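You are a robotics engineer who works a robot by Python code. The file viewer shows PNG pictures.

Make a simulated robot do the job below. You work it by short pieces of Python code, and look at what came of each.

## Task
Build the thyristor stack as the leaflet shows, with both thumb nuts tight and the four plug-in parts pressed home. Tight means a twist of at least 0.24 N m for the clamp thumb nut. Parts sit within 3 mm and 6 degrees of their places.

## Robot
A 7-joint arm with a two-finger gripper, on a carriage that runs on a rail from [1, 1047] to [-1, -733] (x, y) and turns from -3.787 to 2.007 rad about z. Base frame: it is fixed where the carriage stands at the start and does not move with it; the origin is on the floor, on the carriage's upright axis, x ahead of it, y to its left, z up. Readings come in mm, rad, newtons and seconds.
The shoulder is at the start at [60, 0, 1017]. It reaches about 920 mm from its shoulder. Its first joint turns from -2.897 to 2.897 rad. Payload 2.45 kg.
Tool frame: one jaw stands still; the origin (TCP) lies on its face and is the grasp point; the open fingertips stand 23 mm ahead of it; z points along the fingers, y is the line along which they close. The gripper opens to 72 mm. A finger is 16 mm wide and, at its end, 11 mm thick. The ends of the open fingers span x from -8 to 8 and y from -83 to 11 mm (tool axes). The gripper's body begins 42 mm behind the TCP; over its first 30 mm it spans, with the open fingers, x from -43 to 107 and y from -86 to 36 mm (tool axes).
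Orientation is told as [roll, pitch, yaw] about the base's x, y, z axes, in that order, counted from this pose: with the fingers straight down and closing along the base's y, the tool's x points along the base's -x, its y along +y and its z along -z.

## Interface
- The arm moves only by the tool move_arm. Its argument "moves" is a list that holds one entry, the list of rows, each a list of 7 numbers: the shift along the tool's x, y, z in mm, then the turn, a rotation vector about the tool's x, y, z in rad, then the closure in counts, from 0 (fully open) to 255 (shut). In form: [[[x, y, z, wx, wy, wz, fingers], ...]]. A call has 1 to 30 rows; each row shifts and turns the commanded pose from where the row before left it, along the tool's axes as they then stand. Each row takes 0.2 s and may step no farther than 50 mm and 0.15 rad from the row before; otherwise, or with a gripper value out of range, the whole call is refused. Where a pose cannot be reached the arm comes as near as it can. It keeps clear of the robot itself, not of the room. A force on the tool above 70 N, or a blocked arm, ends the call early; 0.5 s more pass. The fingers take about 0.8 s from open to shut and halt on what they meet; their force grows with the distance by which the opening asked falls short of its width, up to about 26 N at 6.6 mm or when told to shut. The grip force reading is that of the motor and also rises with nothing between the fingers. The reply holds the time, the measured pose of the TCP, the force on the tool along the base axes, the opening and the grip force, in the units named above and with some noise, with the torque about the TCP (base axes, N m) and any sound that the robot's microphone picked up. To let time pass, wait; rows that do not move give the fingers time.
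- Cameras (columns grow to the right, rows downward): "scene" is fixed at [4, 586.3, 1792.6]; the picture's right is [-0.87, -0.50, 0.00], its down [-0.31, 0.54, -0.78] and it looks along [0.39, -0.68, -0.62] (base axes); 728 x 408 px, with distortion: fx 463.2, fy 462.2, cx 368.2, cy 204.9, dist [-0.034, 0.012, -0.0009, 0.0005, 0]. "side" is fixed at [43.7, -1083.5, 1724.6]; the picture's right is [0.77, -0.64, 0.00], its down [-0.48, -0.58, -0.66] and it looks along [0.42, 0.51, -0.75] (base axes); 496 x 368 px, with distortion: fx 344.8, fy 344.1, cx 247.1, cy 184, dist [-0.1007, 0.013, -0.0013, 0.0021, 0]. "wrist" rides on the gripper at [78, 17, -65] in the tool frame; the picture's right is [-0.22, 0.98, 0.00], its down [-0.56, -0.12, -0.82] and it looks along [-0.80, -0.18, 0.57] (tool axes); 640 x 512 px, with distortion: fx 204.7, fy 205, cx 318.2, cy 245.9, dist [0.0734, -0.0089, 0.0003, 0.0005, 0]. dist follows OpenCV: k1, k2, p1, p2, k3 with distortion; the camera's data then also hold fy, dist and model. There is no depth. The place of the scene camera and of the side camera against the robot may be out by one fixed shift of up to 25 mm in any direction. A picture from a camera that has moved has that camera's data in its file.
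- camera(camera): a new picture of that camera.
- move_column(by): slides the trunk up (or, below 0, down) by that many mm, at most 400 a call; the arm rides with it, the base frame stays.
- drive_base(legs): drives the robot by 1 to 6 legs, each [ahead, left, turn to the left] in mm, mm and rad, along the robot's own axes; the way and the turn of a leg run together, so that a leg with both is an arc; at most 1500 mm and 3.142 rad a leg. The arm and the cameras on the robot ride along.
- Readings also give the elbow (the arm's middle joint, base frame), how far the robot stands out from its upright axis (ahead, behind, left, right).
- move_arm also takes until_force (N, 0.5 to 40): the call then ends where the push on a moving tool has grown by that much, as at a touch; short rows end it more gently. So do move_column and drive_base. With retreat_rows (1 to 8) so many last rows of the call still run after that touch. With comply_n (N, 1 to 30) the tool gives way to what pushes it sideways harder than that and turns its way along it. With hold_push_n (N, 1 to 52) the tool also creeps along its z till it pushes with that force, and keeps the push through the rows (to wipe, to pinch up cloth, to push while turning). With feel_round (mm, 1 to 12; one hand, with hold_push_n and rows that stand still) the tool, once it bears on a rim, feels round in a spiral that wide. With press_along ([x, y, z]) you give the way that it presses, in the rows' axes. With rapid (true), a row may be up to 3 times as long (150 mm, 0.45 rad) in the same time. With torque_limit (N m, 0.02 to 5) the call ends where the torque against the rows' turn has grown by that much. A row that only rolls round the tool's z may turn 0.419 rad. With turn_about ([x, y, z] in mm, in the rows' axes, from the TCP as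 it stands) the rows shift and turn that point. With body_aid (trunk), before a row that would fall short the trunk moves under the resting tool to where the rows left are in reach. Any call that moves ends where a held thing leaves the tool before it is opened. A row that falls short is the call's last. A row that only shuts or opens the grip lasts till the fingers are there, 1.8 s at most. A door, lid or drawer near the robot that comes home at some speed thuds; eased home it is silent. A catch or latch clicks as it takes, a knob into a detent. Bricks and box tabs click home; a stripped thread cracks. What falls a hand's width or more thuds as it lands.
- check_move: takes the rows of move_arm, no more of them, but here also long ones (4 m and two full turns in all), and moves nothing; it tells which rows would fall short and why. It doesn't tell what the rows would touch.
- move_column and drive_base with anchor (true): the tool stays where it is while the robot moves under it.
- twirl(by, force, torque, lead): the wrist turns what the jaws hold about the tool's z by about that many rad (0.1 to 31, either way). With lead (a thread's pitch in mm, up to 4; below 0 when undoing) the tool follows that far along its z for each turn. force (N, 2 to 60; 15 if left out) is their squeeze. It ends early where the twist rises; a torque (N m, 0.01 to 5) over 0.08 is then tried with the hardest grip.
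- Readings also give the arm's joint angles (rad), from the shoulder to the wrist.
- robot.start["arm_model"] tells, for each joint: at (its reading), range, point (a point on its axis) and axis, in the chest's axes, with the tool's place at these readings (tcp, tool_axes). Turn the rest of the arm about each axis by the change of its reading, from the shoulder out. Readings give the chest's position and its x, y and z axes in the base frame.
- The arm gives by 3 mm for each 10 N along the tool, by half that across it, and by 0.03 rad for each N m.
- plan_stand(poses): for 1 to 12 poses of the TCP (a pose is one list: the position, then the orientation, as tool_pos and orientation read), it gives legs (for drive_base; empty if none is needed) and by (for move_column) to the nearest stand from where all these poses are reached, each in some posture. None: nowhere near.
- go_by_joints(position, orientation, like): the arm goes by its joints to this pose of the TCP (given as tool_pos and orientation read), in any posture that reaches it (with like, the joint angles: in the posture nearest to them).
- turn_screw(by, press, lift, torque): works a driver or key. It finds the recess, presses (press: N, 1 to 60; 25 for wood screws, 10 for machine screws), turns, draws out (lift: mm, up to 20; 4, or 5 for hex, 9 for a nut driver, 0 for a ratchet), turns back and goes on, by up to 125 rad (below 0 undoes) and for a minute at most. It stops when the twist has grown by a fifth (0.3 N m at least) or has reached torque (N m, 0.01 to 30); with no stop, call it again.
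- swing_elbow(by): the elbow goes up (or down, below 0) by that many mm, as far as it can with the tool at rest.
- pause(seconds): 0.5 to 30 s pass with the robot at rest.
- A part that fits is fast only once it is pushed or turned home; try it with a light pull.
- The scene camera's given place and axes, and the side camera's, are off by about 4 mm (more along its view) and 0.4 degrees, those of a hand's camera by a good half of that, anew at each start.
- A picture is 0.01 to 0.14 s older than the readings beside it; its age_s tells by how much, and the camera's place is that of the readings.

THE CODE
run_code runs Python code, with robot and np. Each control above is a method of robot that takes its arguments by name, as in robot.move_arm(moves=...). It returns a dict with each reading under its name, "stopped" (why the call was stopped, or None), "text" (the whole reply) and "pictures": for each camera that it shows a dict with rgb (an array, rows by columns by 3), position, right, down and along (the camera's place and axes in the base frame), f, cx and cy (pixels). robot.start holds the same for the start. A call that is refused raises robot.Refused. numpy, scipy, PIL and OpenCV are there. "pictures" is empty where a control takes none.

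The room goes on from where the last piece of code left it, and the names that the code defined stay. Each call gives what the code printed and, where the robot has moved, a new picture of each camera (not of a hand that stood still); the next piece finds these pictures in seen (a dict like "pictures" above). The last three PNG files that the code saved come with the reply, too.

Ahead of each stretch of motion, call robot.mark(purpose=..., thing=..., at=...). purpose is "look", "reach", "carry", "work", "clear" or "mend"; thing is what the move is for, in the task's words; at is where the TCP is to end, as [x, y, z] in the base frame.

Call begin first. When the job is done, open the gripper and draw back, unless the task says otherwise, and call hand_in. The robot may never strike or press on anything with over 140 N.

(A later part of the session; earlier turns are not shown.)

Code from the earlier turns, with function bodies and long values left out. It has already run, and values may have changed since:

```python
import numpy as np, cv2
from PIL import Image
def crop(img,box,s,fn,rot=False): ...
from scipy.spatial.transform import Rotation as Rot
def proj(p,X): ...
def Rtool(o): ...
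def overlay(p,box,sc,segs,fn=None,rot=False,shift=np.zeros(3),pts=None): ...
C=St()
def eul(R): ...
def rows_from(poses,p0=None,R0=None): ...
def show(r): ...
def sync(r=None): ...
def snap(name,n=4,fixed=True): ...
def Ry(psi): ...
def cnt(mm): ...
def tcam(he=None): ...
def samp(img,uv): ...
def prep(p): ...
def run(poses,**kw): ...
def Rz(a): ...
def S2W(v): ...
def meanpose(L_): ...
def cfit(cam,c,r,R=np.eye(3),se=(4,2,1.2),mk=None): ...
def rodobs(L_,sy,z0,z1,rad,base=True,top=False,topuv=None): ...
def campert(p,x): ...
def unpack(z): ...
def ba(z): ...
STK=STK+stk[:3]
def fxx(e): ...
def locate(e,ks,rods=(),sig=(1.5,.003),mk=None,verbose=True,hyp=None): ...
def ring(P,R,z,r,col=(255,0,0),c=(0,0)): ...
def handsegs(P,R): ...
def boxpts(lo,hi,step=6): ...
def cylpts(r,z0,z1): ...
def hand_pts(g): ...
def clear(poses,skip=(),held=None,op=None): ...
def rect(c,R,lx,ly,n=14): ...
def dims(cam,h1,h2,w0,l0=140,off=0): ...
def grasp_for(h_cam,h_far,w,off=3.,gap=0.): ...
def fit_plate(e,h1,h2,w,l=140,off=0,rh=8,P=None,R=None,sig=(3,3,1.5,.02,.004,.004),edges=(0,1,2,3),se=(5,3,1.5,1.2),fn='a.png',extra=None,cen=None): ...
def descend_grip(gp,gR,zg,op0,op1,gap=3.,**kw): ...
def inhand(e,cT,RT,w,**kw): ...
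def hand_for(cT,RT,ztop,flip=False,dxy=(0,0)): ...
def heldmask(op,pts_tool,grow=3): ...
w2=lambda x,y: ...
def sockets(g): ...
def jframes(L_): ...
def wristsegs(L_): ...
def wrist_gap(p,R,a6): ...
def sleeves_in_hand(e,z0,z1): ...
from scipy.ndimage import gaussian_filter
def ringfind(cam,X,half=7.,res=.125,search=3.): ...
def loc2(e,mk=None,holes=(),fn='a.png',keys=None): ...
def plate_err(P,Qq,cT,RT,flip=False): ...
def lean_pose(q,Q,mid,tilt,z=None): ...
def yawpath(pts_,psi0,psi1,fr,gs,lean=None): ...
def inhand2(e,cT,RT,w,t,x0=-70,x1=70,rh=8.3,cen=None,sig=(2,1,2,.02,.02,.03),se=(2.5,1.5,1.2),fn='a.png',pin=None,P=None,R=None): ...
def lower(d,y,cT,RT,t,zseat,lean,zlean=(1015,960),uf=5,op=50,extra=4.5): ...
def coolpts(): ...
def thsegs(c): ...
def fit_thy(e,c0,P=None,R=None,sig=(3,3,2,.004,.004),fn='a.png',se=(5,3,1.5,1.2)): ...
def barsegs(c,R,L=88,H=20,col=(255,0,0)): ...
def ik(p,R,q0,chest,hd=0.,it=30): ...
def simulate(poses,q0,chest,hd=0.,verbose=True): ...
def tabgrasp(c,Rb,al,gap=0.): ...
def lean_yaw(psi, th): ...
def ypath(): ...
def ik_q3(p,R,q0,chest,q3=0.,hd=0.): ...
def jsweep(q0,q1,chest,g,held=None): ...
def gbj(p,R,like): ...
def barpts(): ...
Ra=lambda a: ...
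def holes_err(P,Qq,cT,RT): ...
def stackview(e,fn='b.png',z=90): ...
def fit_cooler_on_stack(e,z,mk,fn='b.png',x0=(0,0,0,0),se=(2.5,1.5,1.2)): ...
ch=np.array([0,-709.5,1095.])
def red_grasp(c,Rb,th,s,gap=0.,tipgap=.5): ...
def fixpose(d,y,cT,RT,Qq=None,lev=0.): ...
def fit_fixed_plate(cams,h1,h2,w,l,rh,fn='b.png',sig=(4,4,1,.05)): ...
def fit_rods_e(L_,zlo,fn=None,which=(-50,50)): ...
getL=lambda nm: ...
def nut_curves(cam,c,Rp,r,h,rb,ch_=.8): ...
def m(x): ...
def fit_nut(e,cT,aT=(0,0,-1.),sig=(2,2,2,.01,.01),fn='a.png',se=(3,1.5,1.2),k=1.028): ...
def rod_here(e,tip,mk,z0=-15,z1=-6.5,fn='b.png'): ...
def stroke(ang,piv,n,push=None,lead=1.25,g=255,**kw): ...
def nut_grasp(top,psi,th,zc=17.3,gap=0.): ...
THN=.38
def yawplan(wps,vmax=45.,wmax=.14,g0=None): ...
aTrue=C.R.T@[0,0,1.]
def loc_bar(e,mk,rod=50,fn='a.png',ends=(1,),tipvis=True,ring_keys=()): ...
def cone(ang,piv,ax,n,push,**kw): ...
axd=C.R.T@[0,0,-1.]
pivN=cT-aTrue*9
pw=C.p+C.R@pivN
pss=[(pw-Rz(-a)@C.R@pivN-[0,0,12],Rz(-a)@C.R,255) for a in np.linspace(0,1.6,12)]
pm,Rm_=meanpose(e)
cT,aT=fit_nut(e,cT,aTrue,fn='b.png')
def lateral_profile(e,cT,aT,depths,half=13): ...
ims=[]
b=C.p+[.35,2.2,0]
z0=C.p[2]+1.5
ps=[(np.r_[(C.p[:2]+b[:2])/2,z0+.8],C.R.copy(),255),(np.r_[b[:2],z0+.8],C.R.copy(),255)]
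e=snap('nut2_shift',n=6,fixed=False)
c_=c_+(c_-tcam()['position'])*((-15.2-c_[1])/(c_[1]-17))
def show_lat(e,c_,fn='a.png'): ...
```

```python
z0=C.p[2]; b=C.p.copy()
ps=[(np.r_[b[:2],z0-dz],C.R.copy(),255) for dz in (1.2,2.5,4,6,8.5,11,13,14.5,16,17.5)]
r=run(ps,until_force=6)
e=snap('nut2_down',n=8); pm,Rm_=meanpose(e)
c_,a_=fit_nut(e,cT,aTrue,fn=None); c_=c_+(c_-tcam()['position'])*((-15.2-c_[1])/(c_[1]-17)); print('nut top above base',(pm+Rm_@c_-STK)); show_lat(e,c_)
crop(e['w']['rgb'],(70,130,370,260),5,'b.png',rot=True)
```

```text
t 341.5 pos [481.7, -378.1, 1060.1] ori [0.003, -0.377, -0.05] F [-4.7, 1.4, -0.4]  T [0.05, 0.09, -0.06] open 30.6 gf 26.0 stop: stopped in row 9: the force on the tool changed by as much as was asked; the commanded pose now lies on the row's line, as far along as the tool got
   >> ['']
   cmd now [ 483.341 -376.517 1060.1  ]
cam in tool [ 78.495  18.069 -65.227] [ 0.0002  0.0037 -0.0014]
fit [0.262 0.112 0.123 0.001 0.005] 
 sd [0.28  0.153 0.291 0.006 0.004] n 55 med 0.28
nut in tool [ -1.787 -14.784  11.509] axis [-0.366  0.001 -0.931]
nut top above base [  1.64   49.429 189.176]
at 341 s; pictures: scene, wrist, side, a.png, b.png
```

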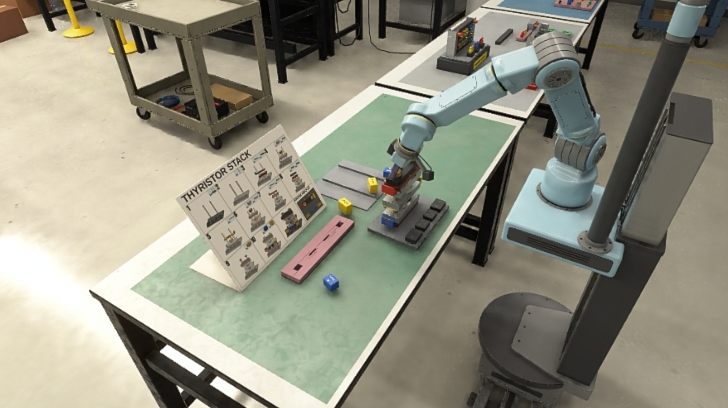

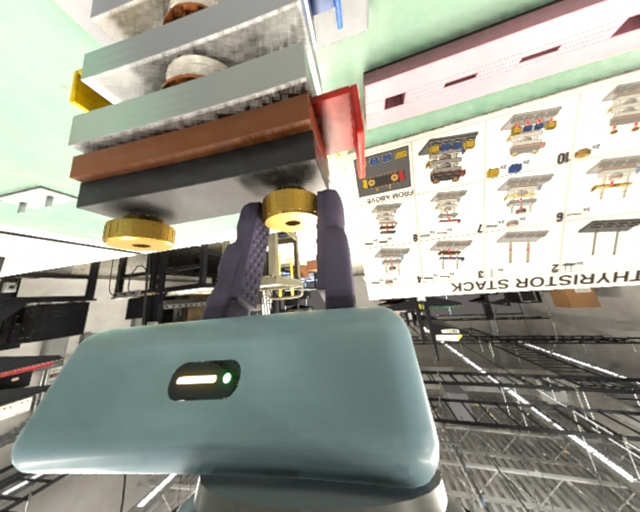

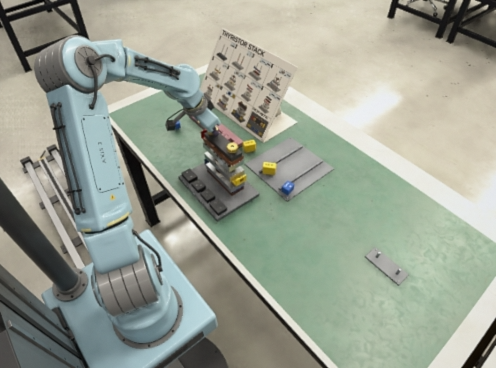

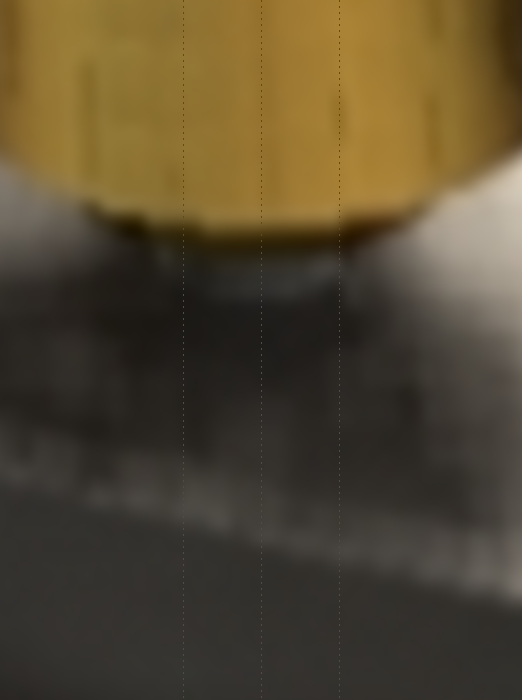

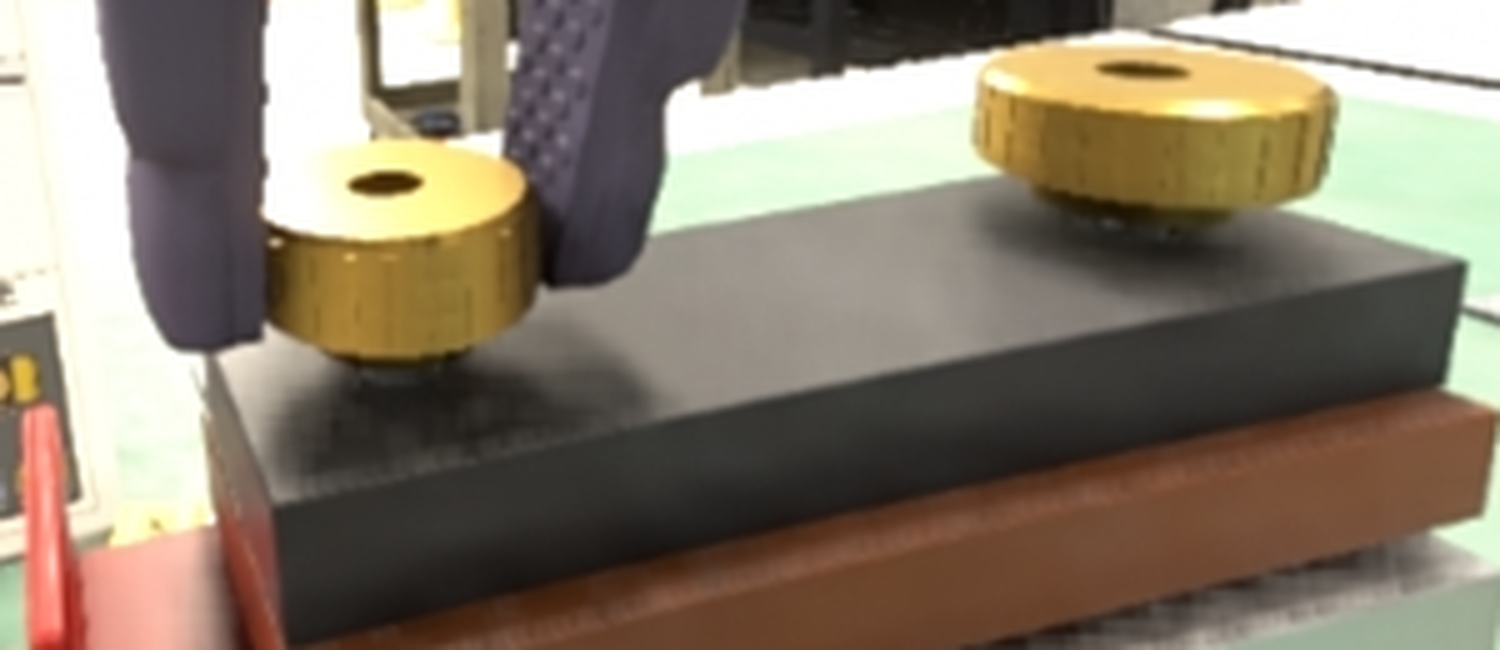

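```python
NT=C.p+C.R@c_+[-.7,.2,0]; print(NT)
def round_nut(top,psi_a,psi_b,th_a,op,zt=11.,n=None,dth=.13):
    n=n or int(np.ceil(abs(psi_b-psi_a)/.138)); out=[]
    for i in range(1,n+1):
        u=i/n; out.append((psi_a+(psi_b-psi_a)*u,u))
    return out
psa=eul(C.R)[2]; OP=43; midT0=C.R.T@(NT-[0,0,6]-C.p); print(midT0)
ps=[(C.p+[-.7,.2,.5],C.R.copy(),cnt(38)),(C.p+[-.7,.2,.5]+C.R[:,1]*4,C.R.copy(),cnt(OP))]
wp=[]
for psi,th in ((psa+.35,.24),(psa+.9,.06),(psa+1.4,0),(1.9,0),(2.45,0)):
    R_=lean_yaw(psi,-th); wp.append((NT-[0,0,6]-R_@[0,-OP/2,17],R_,cnt(OP)))
dense=[]; A=np.array([(psa,THN),(psa+.35,.24),(psa+.9,.06),(psa+1.4,0),(2.45,0)]); Ls_=np.r_[0,np.cumsum(np.linalg.norm(np.diff(A,axis=0),axis=1))]
n=int(np.ceil(Ls_[-1]/.142))
for s in np.linspace(0,Ls_[-1],n+1)[1:]:
    R_=lean_yaw(np.interp(s,Ls_,A[:,0]),-np.interp(s,Ls_,A[:,1])); dense.append((NT-[0,0,6]-R_@[0,-OP/2,17],R_,cnt(OP)))
ps+=dense; print(len(ps),max(np.linalg.norm(r_[3:6]) for r_ in rows_from(ps)))
clear(ps); simulate(ps,C.last['joint angles'],ch)
robot.mark(purpose='reach',thing='thumb nut',at=ps[-1][0].tolist())
r=run(ps)
e=snap('nut2_upright',n=8); c_,a_=fit_nut(e,np.array([0,-OP/2,11.]),fn='a.png',se=(5,3,1.5,1.2),sig=(3,3,3,.006,.006))
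```

```text
[ 489.162 -391.811 1049.494]
[  0.027 -15.053  17.803]
21 0.1345731689231828
clear: [(('fixed', 'rod'), 12.0), (('moving', 'rod'), 17.1), (('body', 'rod'), 55.0), (('box', 'rod'), 63.5), (('cam', 'rod'), 69.8)]
q end [-0.559  0.542  0.096  1.736 -0.336  1.012 -2.037] min [-1.3    0.539 -0.773  1.71  -0.336  0.634 -2.037] max [-0.559  0.64   0.096  1.84   0.182  1.031  0.312] err 0.0001 arm-rod 135.1 end 135.4
t 346.8 pos [475.5, -410.5, 1058.9] ori [-0.002, 0.002, 2.449] F [0.2, -0.2, 0.3]  T [0.02, -0.02, 0.0] open 43.0 gf 0.1 stop: None
   err [ 0.05  -2.129 -1.594] [ 0.0003 -0.0028 -0.001 ] q [-0.55, 0.539, 0.094, 1.744, -0.333, 1.004, -2.04]
cam in tool [ 77.059  17.253 -66.381] [-0.0009  0.002  -0.0039]
fit [-0.756  0.009 -0.697  0.006  0.004] 
 sd [0.166 0.087 0.179 0.004 0.004] n 73 med 0.22
nut in tool [ -0.756 -21.491  10.303] axis [ 0.004  0.006 -1.   ]
at 347 s; pictures: scene, wrist, side, a.png
```

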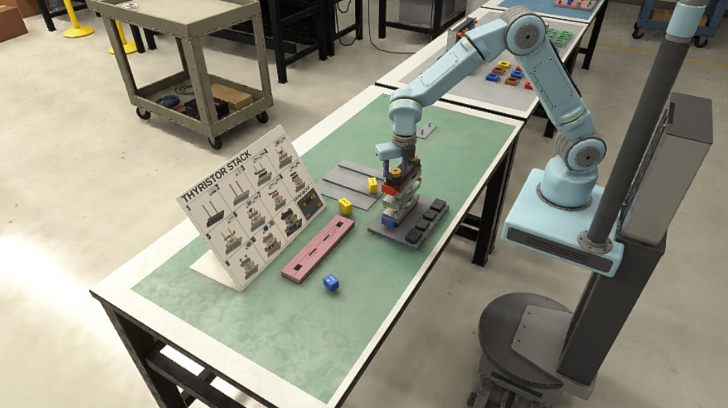

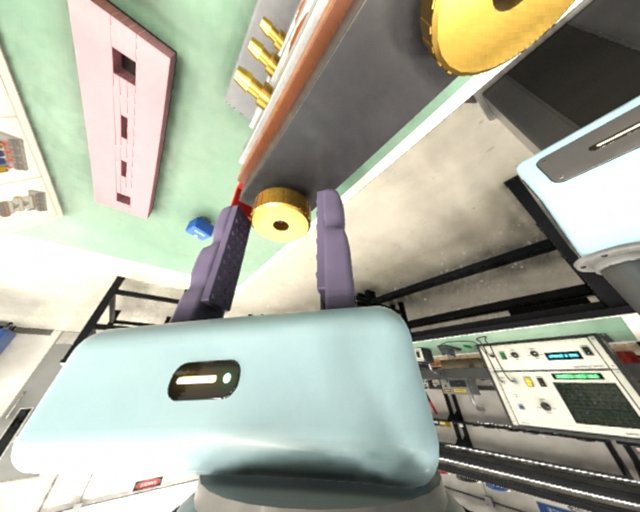

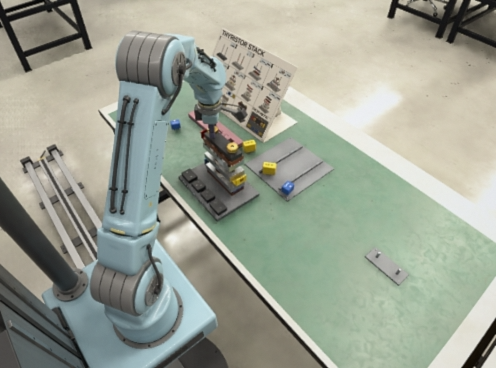

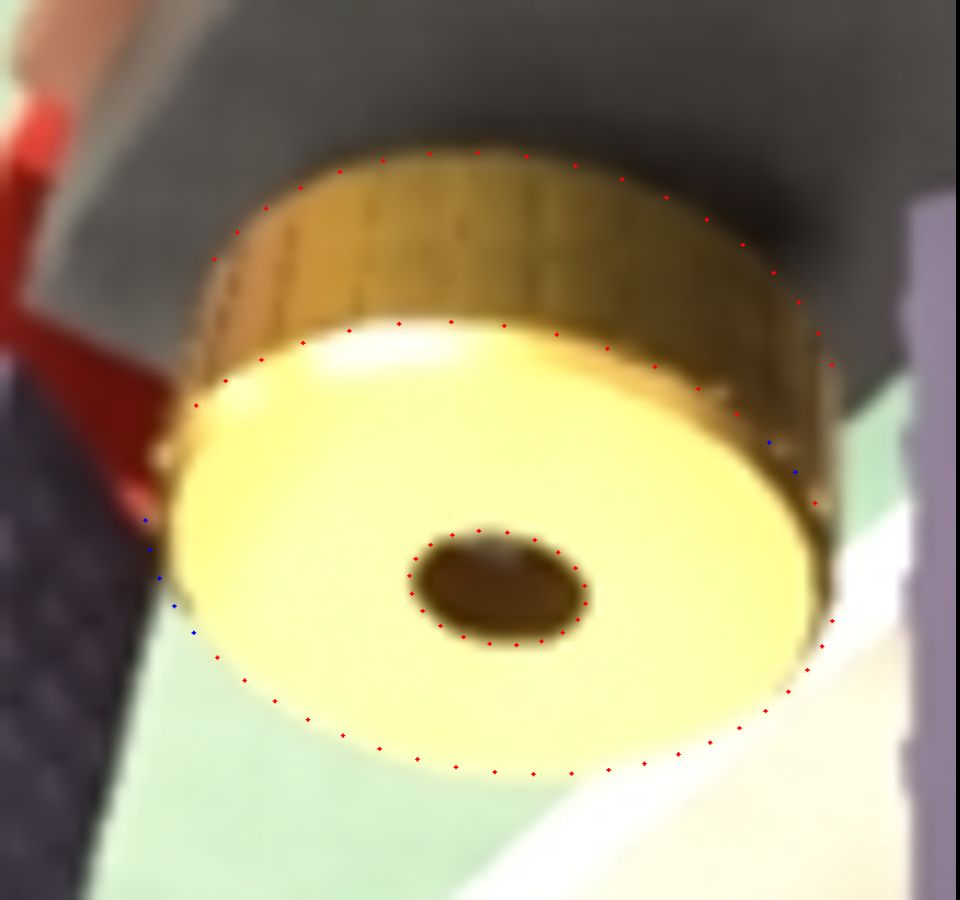

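```python
tgt=C.p+C.R@(np.array([-.9,c_[1]+15.7,0]))+[0,0,.5]
r=run([(tgt,C.R.copy(),cnt(35)),(tgt,C.R.copy(),cnt(26.5))])
robot.mark(purpose='work',thing='thumb nut',at=(tgt-[0,0,3]).tolist())
r=run([(tgt-[0,0,.8],C.R.copy(),cnt(26.5))]*3)
AXL=C.p+C.R@[0,-15.5,0]; Cb=(C.p.copy(),C.R.copy())
r=robot.twirl(by=5,lead=1.25); print(r['text']); C.last=r
e=snap('nut2_t1',n=6); pm,Rm_=meanpose(e)
c_,a_=fit_nut(e,np.array([0,-r['opening']/2,10.5]),fn='a.png',se=(5,3,1.5,1.2),sig=(3,3,3,.006,.006)); print('nut top',pm+Rm_@c_-STK)
```

```text
t 348.0 pos [477.7, -404.7, 1058.5] ori [-0.002, 0.002, 2.449] F [1.2, -0.3, 0.9]  T [0.01, 0.02, 0.01] open 30.7 gf 15.6 stop: None
   err [-0.75  -1.363 -2.494] [ 0.0003 -0.0028 -0.001 ] q [-0.555, 0.552, 0.094, 1.723, -0.339, 1.016, -2.039]
t 348.7 pos [477.7, -404.7, 1058.5] ori [-0.002, 0.002, 2.449] F [0.5, 0.2, -0.3] [0.8, -0.22, -0.24] T [-0.01, 0.02, 0.0] open 30.7 gf 15.0 stop: None
   err [-0.75  -1.363 -1.694] [ 0.0003 -0.0028 -0.001 ] q [-0.555, 0.552, 0.094, 1.723, -0.339, 1.016, -2.039]
time: 372.6
tool_pos: [507.9, -382.0, 1060.9]
orientation: [-0.002, 0.018, -2.222]
contact_force: [0.0, -0.6, -0.8]
mean force: [1.43, 0.8, -0.1]
torque: [-0.01, 0.02, -0.03]
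opening: 47.2
grasp_force: 0.0
joint angles: [-1.225, 0.862, -1.04, 1.581, 0.422, 1.368, 1.843]
elbow: [194.5, -418.6, 1344.8]
trunk travel left (down, up): [-578.0, 12.0]
robot x, y, heading: [0.5, -708.1, 0.0]
stands out: [599.0, 228.0, 1966.0, 235.0]
chest position: [-0.2, -708.4, 1094.8]
chest axes: [[1.0, 0.0042, 0.0], [-0.0042, 1.0, 0.0], [0.0, 0.0, 1.0]]
fingers rolled: 4.765
strokes: 4
stopped: it turns too hard, or the strokes slip, at about 0.36 N m
cam in tool [ 78.338  17.637 -64.836] [-0.0007  0.0041 -0.0035]
fit [-0.033  0.062 -1.007 -0.001  0.002] 
 sd [0.313 0.164 0.317 0.005 0.005] n 30 med 0.37
nut in tool [ -0.033 -23.538   9.493] axis [ 0.002 -0.001 -1.   ]
nut top [  3.541  74.741 191.045]
at 373 s; pictures: scene, wrist, side, a.png
```

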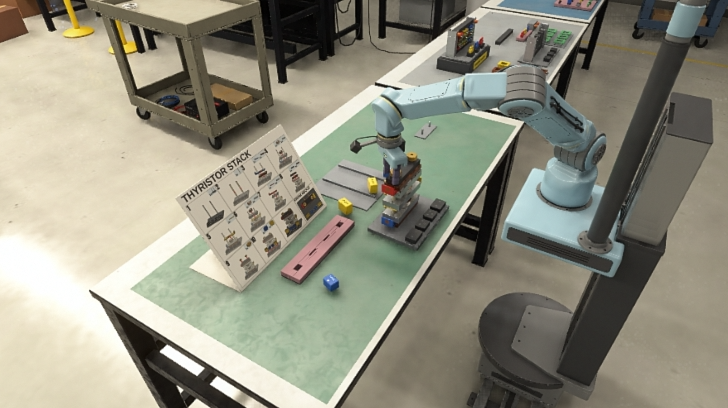

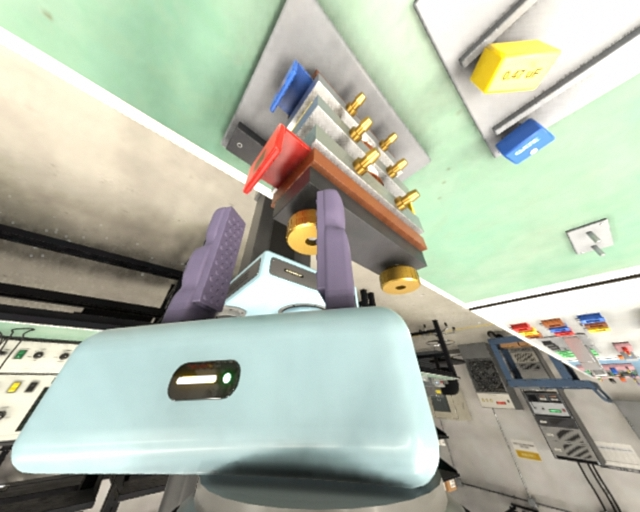

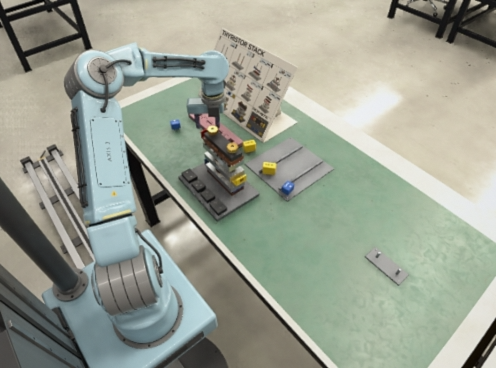

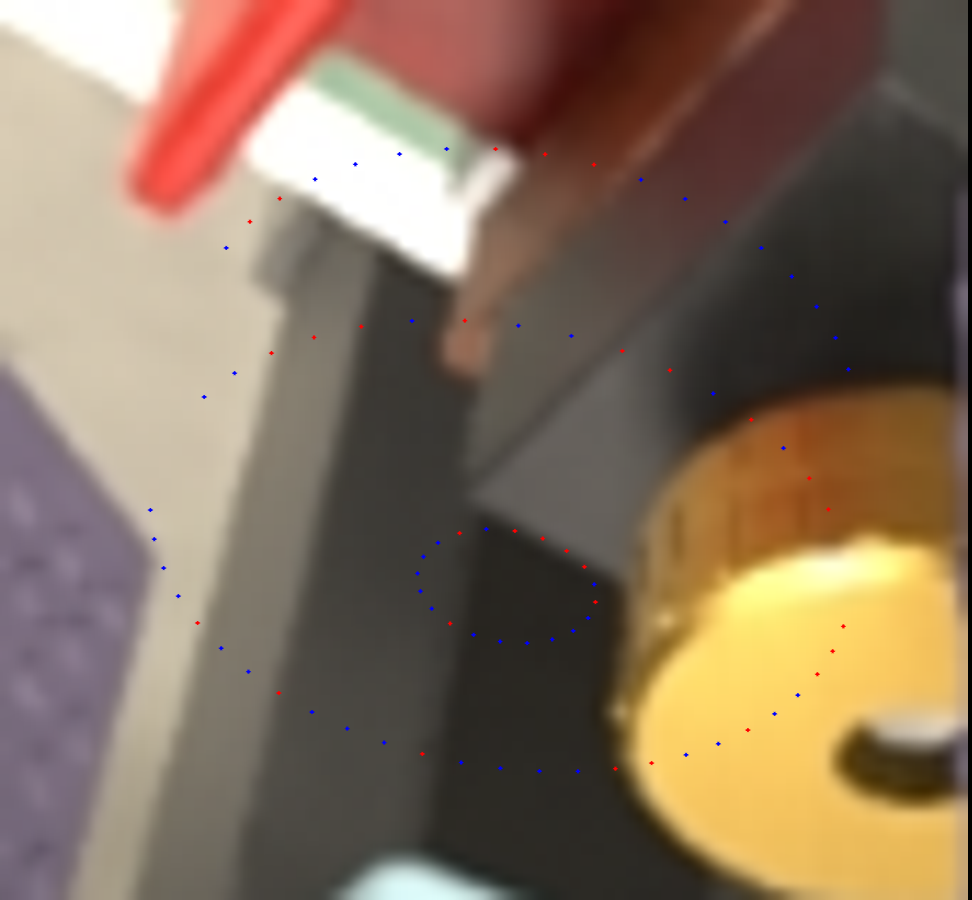

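```python
eA=getL('nut2_upright'); ims=[]
for L_ in (eA,e):
    row=[]
    for cam in fxx(L_):
        u=proj(cam,STK+[0,0,70])[0]; row.append(overlay(cam,(int(u[0])-55,int(u[1])-48,int(u[0])+55,int(u[1])+42),7,[]))
    ims.append(np.hstack(row))
Image.fromarray(np.vstack(ims)).save('a.png')
dif=np.abs(e['s']['rgb'].astype(float)/e['s']['rgb'].mean()-eA['s']['rgb'].astype(float)/eA['s']['rgb'].mean()).mean(-1)
crop(np.clip(dif*900,0,255).astype(np.uint8),(280,100,520,310),5,'b.png')
crop(e['w']['rgb'],(200,0,460,310),4,'c.png',rot=True)
```

```text
at 373 s; pictures: a.png, b.png, c.png
```

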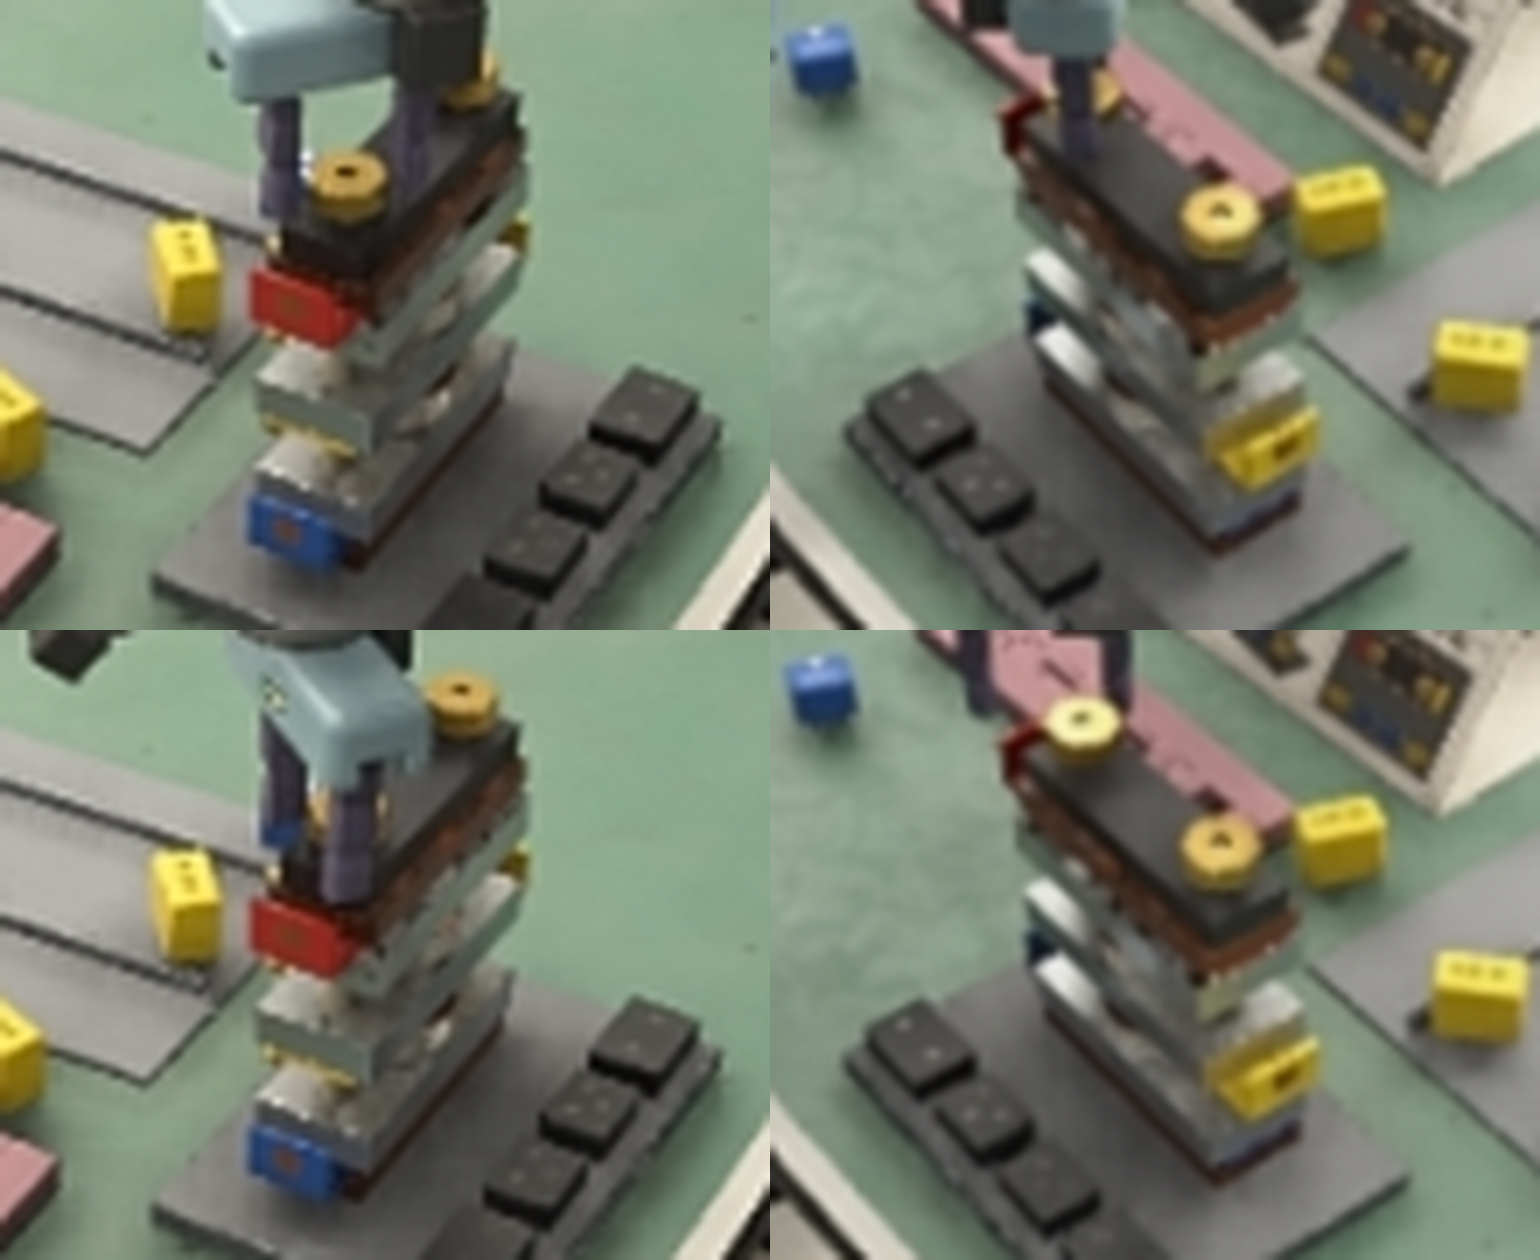

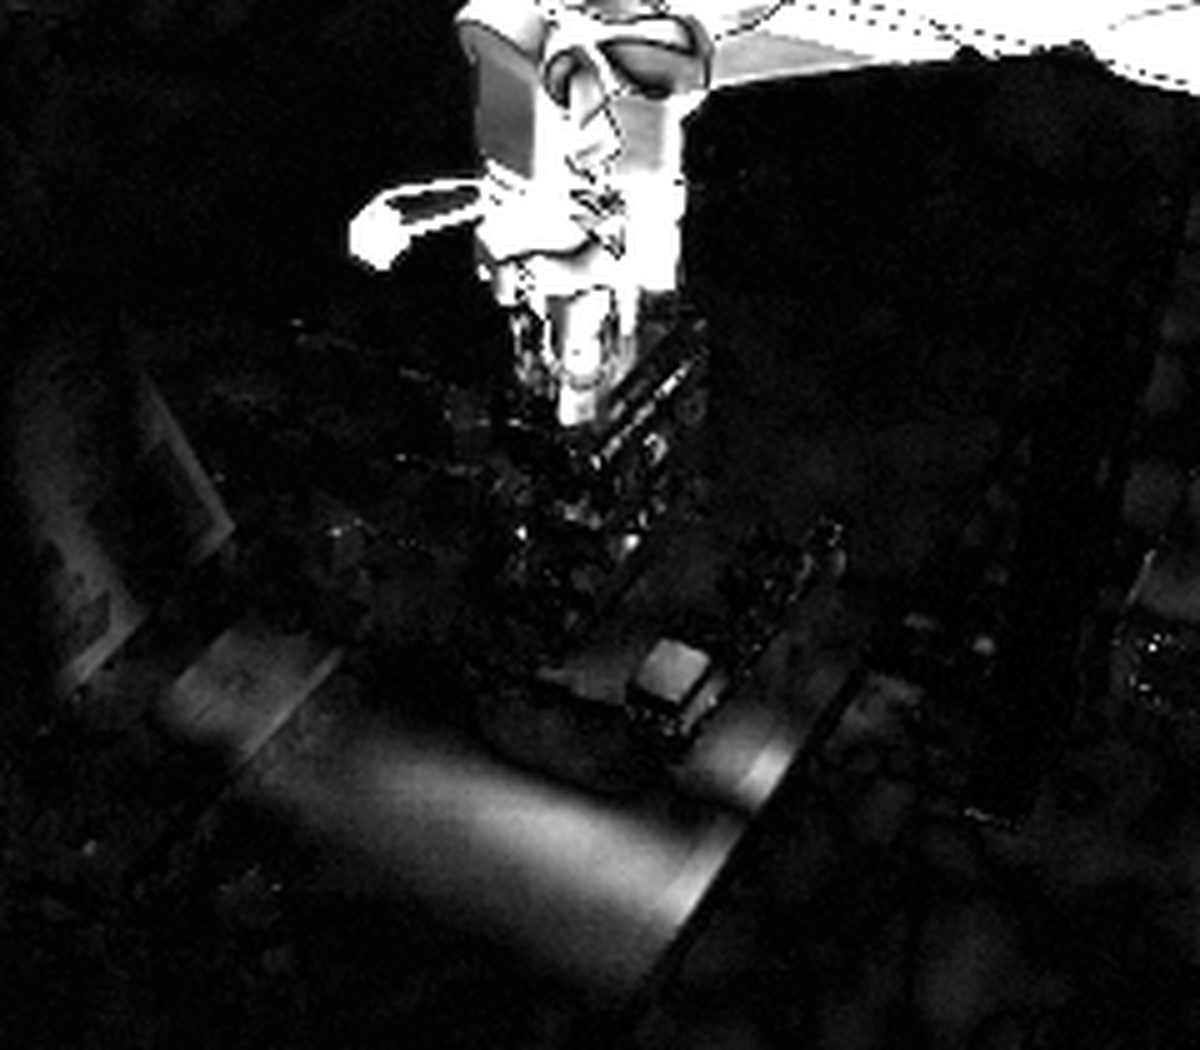

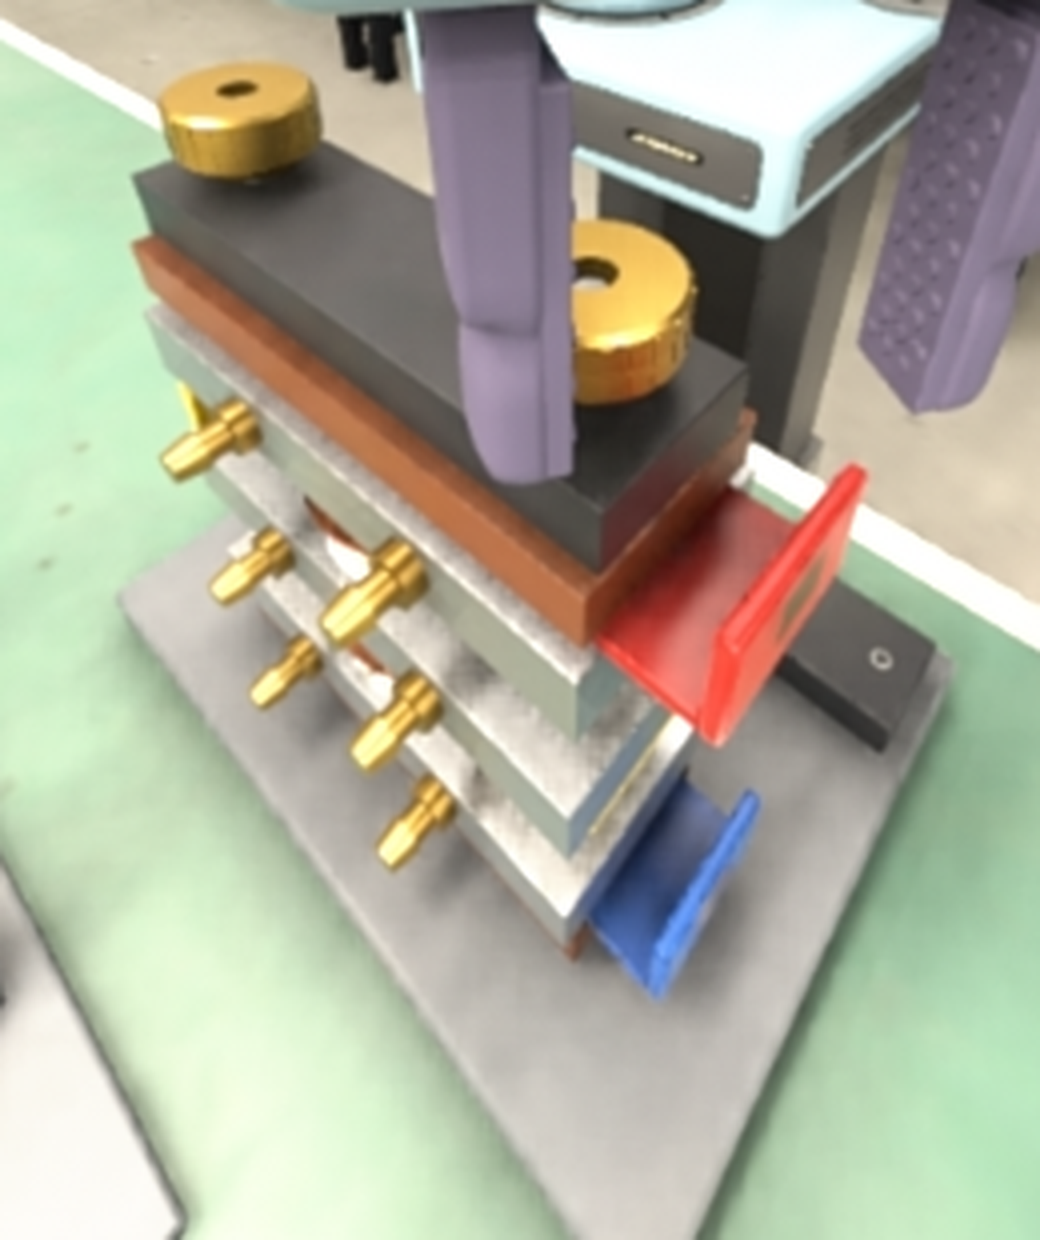

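```python
sync(r); C.g=cnt(47.2); pm,Rm_=meanpose(e); C.p,C.R=pm.copy(),Rm_.copy()
guess=Rm_.T@(S2W((0,50,188.5))-[-.4,1.1,0]-pm); print(guess)
c_,a_=fit_nut(e,guess,Rm_.T@[0,0,1.],fn='a.png',se=(5,3,1.5,1.2),sig=(2,2,2,.004,.004)); print('nut top',pm+Rm_@c_-STK)
guess=Rm_.T@(S2W((0,-50,188))-[-.4,1.1,0]-pm); print(guess)
c2_,a_=fit_nut(e,guess,Rm_.T@[0,0,1.],fn='b.png',se=(4,2,1.5,1.2),sig=(2,2,2,.004,.004)); print('nut top',pm+Rm_@c2_-STK)
```

```text
[-22.041  -9.714  11.575]
fit [ 1.427  1.212 -0.102  0.001  0.003] 
 sd [0.401 0.194 0.343 0.004 0.003] n 42 med 0.16
nut in tool [-20.615  -8.502  11.473] axis [ 0.023 -0.001 -1.   ]
nut top [  3.093  49.294 188.628]
[-102.712   49.371   10.362]
fit [ 1.116  1.048 -0.22   0.002  0.006] 
 sd [0.591 0.131 0.258 0.003 0.003] n 79 med 0.18
nut in tool [-101.596   50.419   10.141] axis [ 0.026 -0.    -1.   ]
nut top [  1.04  -50.841 188.241]
at 373 s; pictures: a.png, b.png
```

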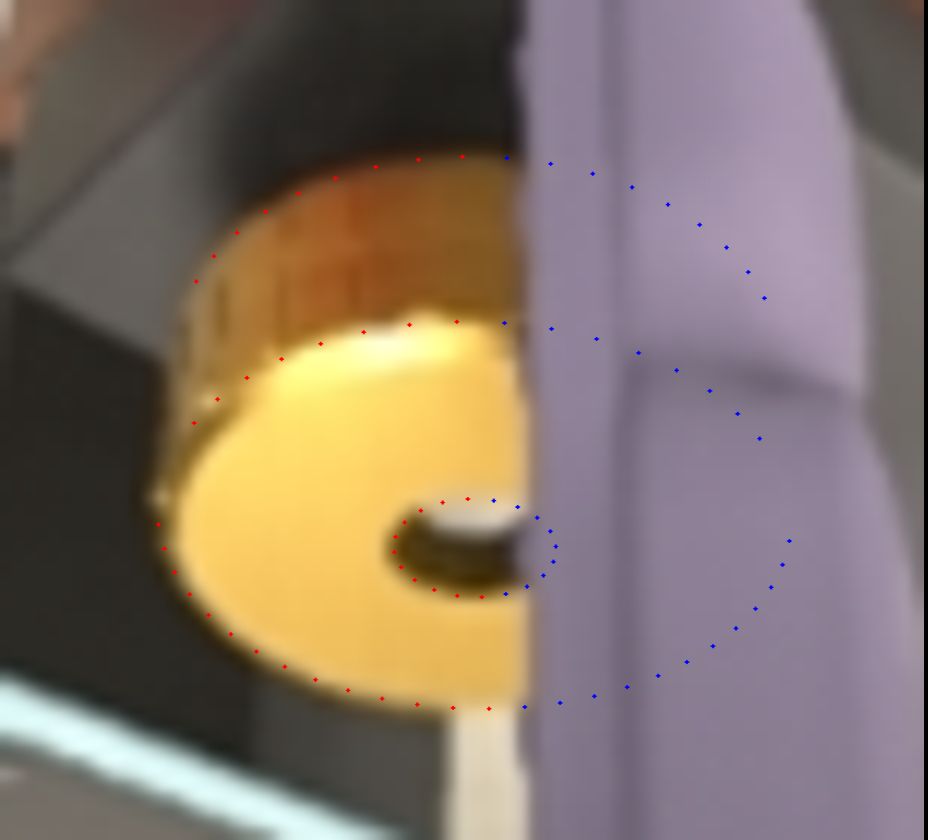

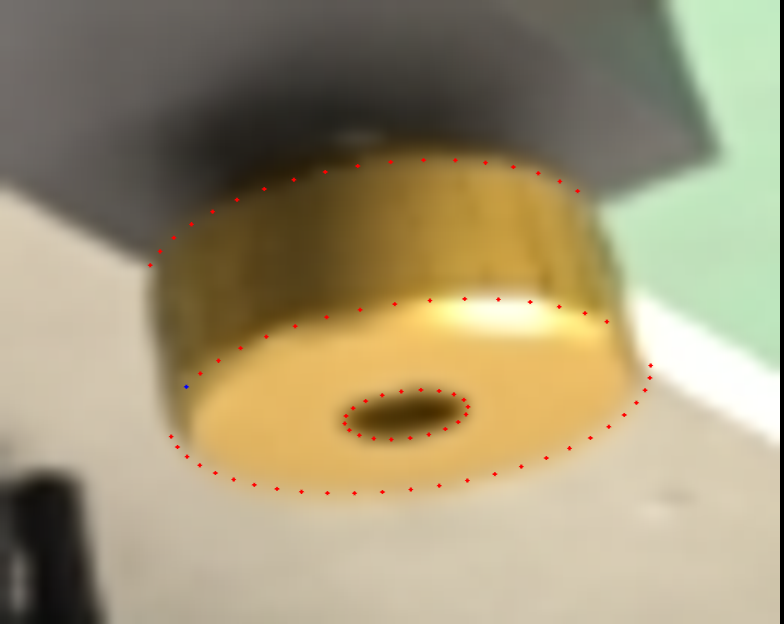

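```python
NT=C.p+C.R@c_; psa=eul(C.R)[2]; OP=49; ZN=10.8
def at_nut(top,psi,yoff,zt=ZN): R_=Ry(psi); return top-R_@[0,-yoff,zt],R_
robot.mark(purpose='mend',thing='thumb nut',at=at_nut(NT,2.9,OP/2)[0].tolist())
p1=C.p+C.R@[1,7,0]; p2=C.p+C.R@[-6,14,0]; p3,R3=at_nut(NT,psa+.1,OP/2)
r=run([(p1,C.R.copy(),cnt(OP)),(p2,Ry(psa),cnt(OP)),(p3,R3,cnt(OP))])
def back(top,psa,psb,op,step=.3):
    n=int(np.ceil(abs(psb-psa)/step))+1; v=np.ones(n); v[0]=v[-1]=.5; ss=psa+(psb-psa)*np.cumsum(v)/v.sum()
    return [(*at_nut(top,s,op/2),cnt(op)) for s in ss]
ps=back(NT,psa+.1,2.9,OP); print(len(ps)); simulate(ps,C.last['joint angles'],ch)
r=run(ps,rapid=True,)
e=snap('nutL_back',n=6); c_,a_=fit_nut(e,np.array([0,-OP/2,ZN]),fn='a.png',se=(6,3,1.5,1.2),sig=(3,3,3,.006,.006))
```

```text
t 374.1 pos [510.6, -405.7, 1058.2] ori [0.002, -0.005, -2.122] F [-0.2, -0.1, -0.2]  T [0.0, 0.0, -0.02] open 49.4 gf 0.1 stop: None
   err [ 0.37   0.241 -1.385] [-0.0053  0.0009 -0.0017] q [-1.196, 0.833, -1.014, 1.618, 0.384, 1.34, 1.737]
18
q end [-0.368  0.567  0.337  1.731 -0.509  1.032 -2.372] min [-1.176  0.537 -0.967  1.557 -0.509  1.002 -2.372] max [-0.368  0.817  0.337  1.754  0.36   1.319  1.624] err 0.0 arm-rod 134.7 end 135.0
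t 378.1 pos [482.6, -415.7, 1060.5] ori [0.002, 0.005, 2.896] F [0.4, 0.8, -0.2]  T [-0.01, 0.03, 0.0] open 49.4 gf 0.0 stop: None
   err [-0.875  1.235  0.915] [-0.0031 -0.0044 -0.004 ] q [-0.367, 0.564, 0.333, 1.735, -0.508, 1.031, -2.37]
cam in tool [ 77.842  16.984 -63.278] [ 0.0007  0.0019 -0.0042]
fit [-0.18   0.291  0.835  0.002  0.004] 
 sd [0.147 0.089 0.159 0.004 0.003] n 78 med 0.14
nut in tool [ -0.18  -24.209  11.635] axis [ 0.004  0.002 -1.   ]
at 378 s; pictures: scene, wrist, side, a.png
```

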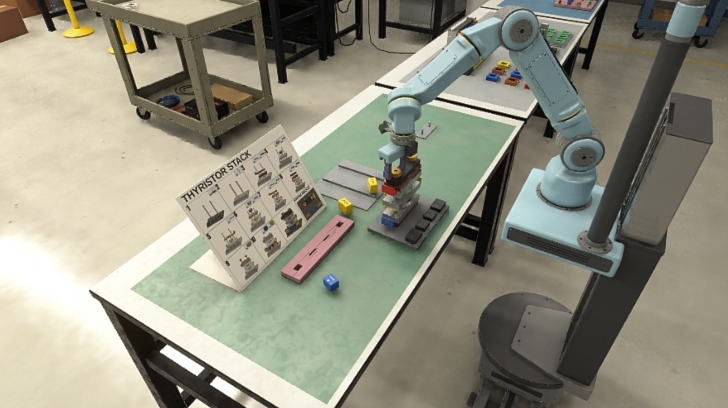

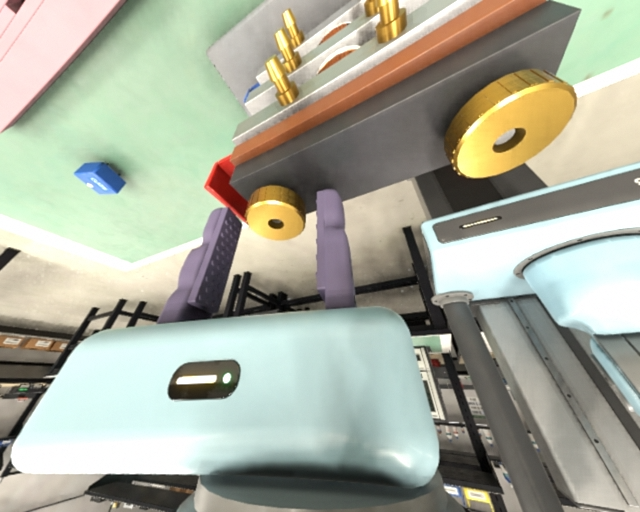

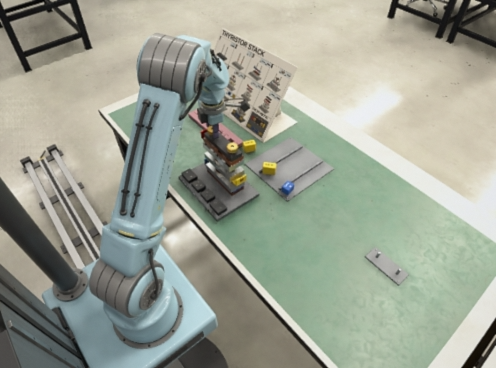

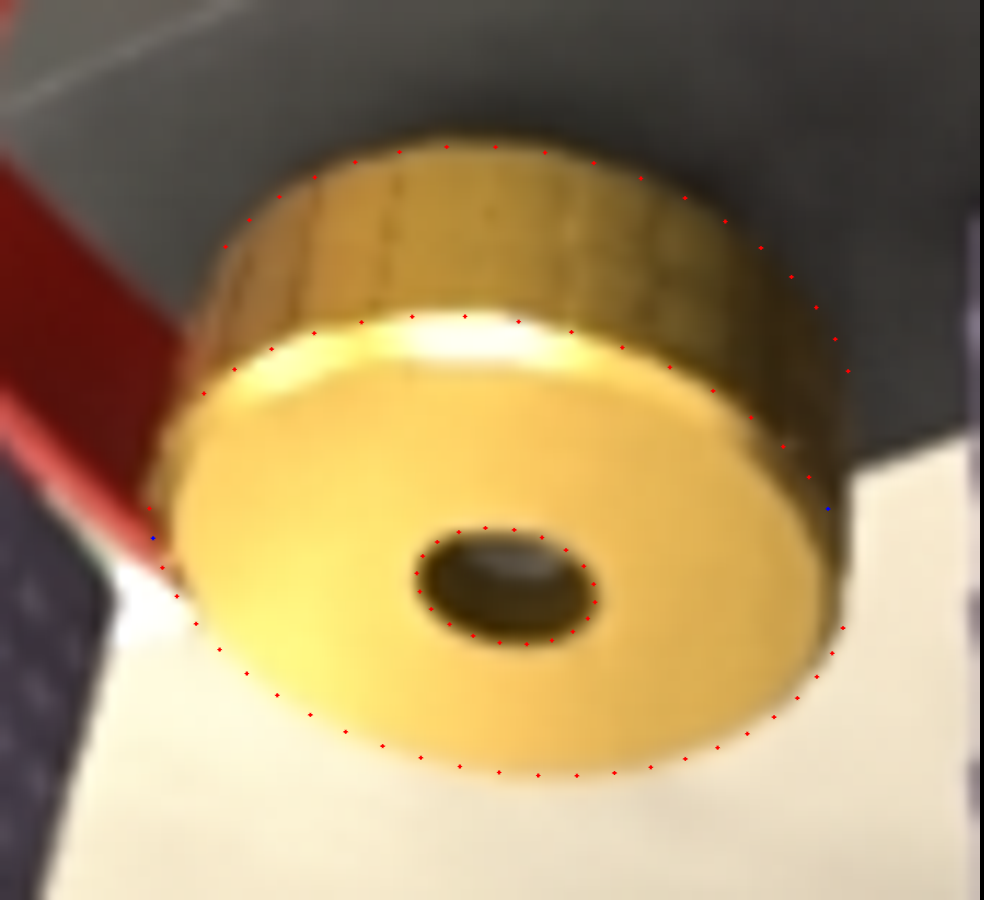

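```python
def tip_depth(e,c_,d0=3.,fn=None):
    t0=tcam(); cam=dict(e['w'],position=t0['position'],right=t0['right'],down=t0['down'],along=t0['along']); I=prep(e['w'])
    v=cam['position']-c_; hdir=np.array([v[0],v[1],0]); hdir/=np.linalg.norm(hdir)
    ds=np.arange(-1,7,.05); prof=[]
    for dd in ds:
        pts=np.array([c_+[0,0,dd]-3.05*Rz(a)@hdir for a in np.linspace(-.45,.45,7)]); prof.append(samp(I,proj(cam,pts))[:,2].mean())
    prof=np.array(prof); g=np.gradient(gaussian_filter(prof,4)); k=np.argmax(g*(ds>.3)*(ds<5.6)); return ds[k],g[k]
for nm in ('nut2_upright','nutL_back','nut1_s1','nut1_open'):
    L_=getL(nm); g0={'nut2_upright':[-.8,-21.5,10.3],'nutL_back':[-.2,-24.2,11.6],'nut1_s1':[-2,-15.5,12.3],'nut1_open':[9.6,-15.4,9.3]}[nm]
    print(nm,tip_depth(L_,np.array(g0)))
NT=C.p+C.R@c_
def close_on(top,psi,g=cnt(26.5),op=OP):
    p_,R_=at_nut(top,psi,15.5); p1,_=at_nut(top,psi,19)
    return [(p1,R_,cnt(38)),(p_,R_,cnt(33.5)),(p_,R_,g)]
def fwd(top,psa,ang,g=cnt(26.5),step=.145):
    n=int(np.ceil(ang/step))+1; v=np.ones(n); v[0]=.5; v[-1]=.5; ss=ang*np.cumsum(v)/v.sum()
    return [(*at_nut(top-[0,0,1.25*s/2/np.pi],psa-s,15.4),g) for s in ss]
robot.mark(purpose='work',thing='thumb nut',at=at_nut(NT,2.9-4.2,15.4)[0].tolist())
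r=run(close_on(NT,2.9))
r=run(fwd(NT,2.9,4.2),torque_limit=.2)
e=snap('nutL_f1',n=6,fixed=False); c_,a_=fit_nut(e,np.array([0,-15.3,ZN]),fn='a.png',se=(5,3,1.5,1.2),sig=(3,3,3,.006,.006)); print(tip_depth(e,c_))
```

```text
nut2_upright (np.float64(5.550000000000006), np.float64(3.6303360917096796))
nutL_back (np.float64(3.350000000000004), np.float64(1.9295482982775916))
nut1_s1 (np.float64(3.8000000000000043), np.float64(5.125939144802757))
nut1_open (np.float64(3.2500000000000036), np.float64(5.465199098980996))
t 379.7 pos [484.0, -408.1, 1058.9] ori [0.007, 0.0, 2.893] F [-0.6, -5.4, 0.0]  T [0.01, -0.01, -0.02] open 31.5 gf 15.4 stop: None
   err [-1.383  0.335  0.15 ] [-0.0068  0.0017 -0.007 ] q [-0.386, 0.579, 0.33, 1.707, -0.517, 1.051, -2.36]
t 386.1 pos [503.8, -390.1, 1057.2] ori [-0.004, -0.003, -1.309] F [-0.6, -3.8, 1.0]  T [-0.05, -0.01, 0.07] open 31.5 gf 15.7 stop: None
   err [-0.131 -0.834 -0.715] [-0.0039  0.0031 -0.009 ] q [-1.096, 0.737, -0.764, 1.602, 0.232, 1.222, 1.141]
cam in tool [ 77.848  17.958 -65.406] [-0.0008  0.0044 -0.0011]
fit [ 0.858 -0.458 -0.393  0.002  0.001] 
 sd [0.166 0.088 0.183 0.004 0.003] n 62 med 0.09
nut in tool [  0.858 -15.758  10.407] axis [ 0.001  0.002 -1.   ]
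(np.float64(2.7500000000000036), np.float64(2.451702866529857))
at 386 s; pictures: scene, wrist, side, a.png
```

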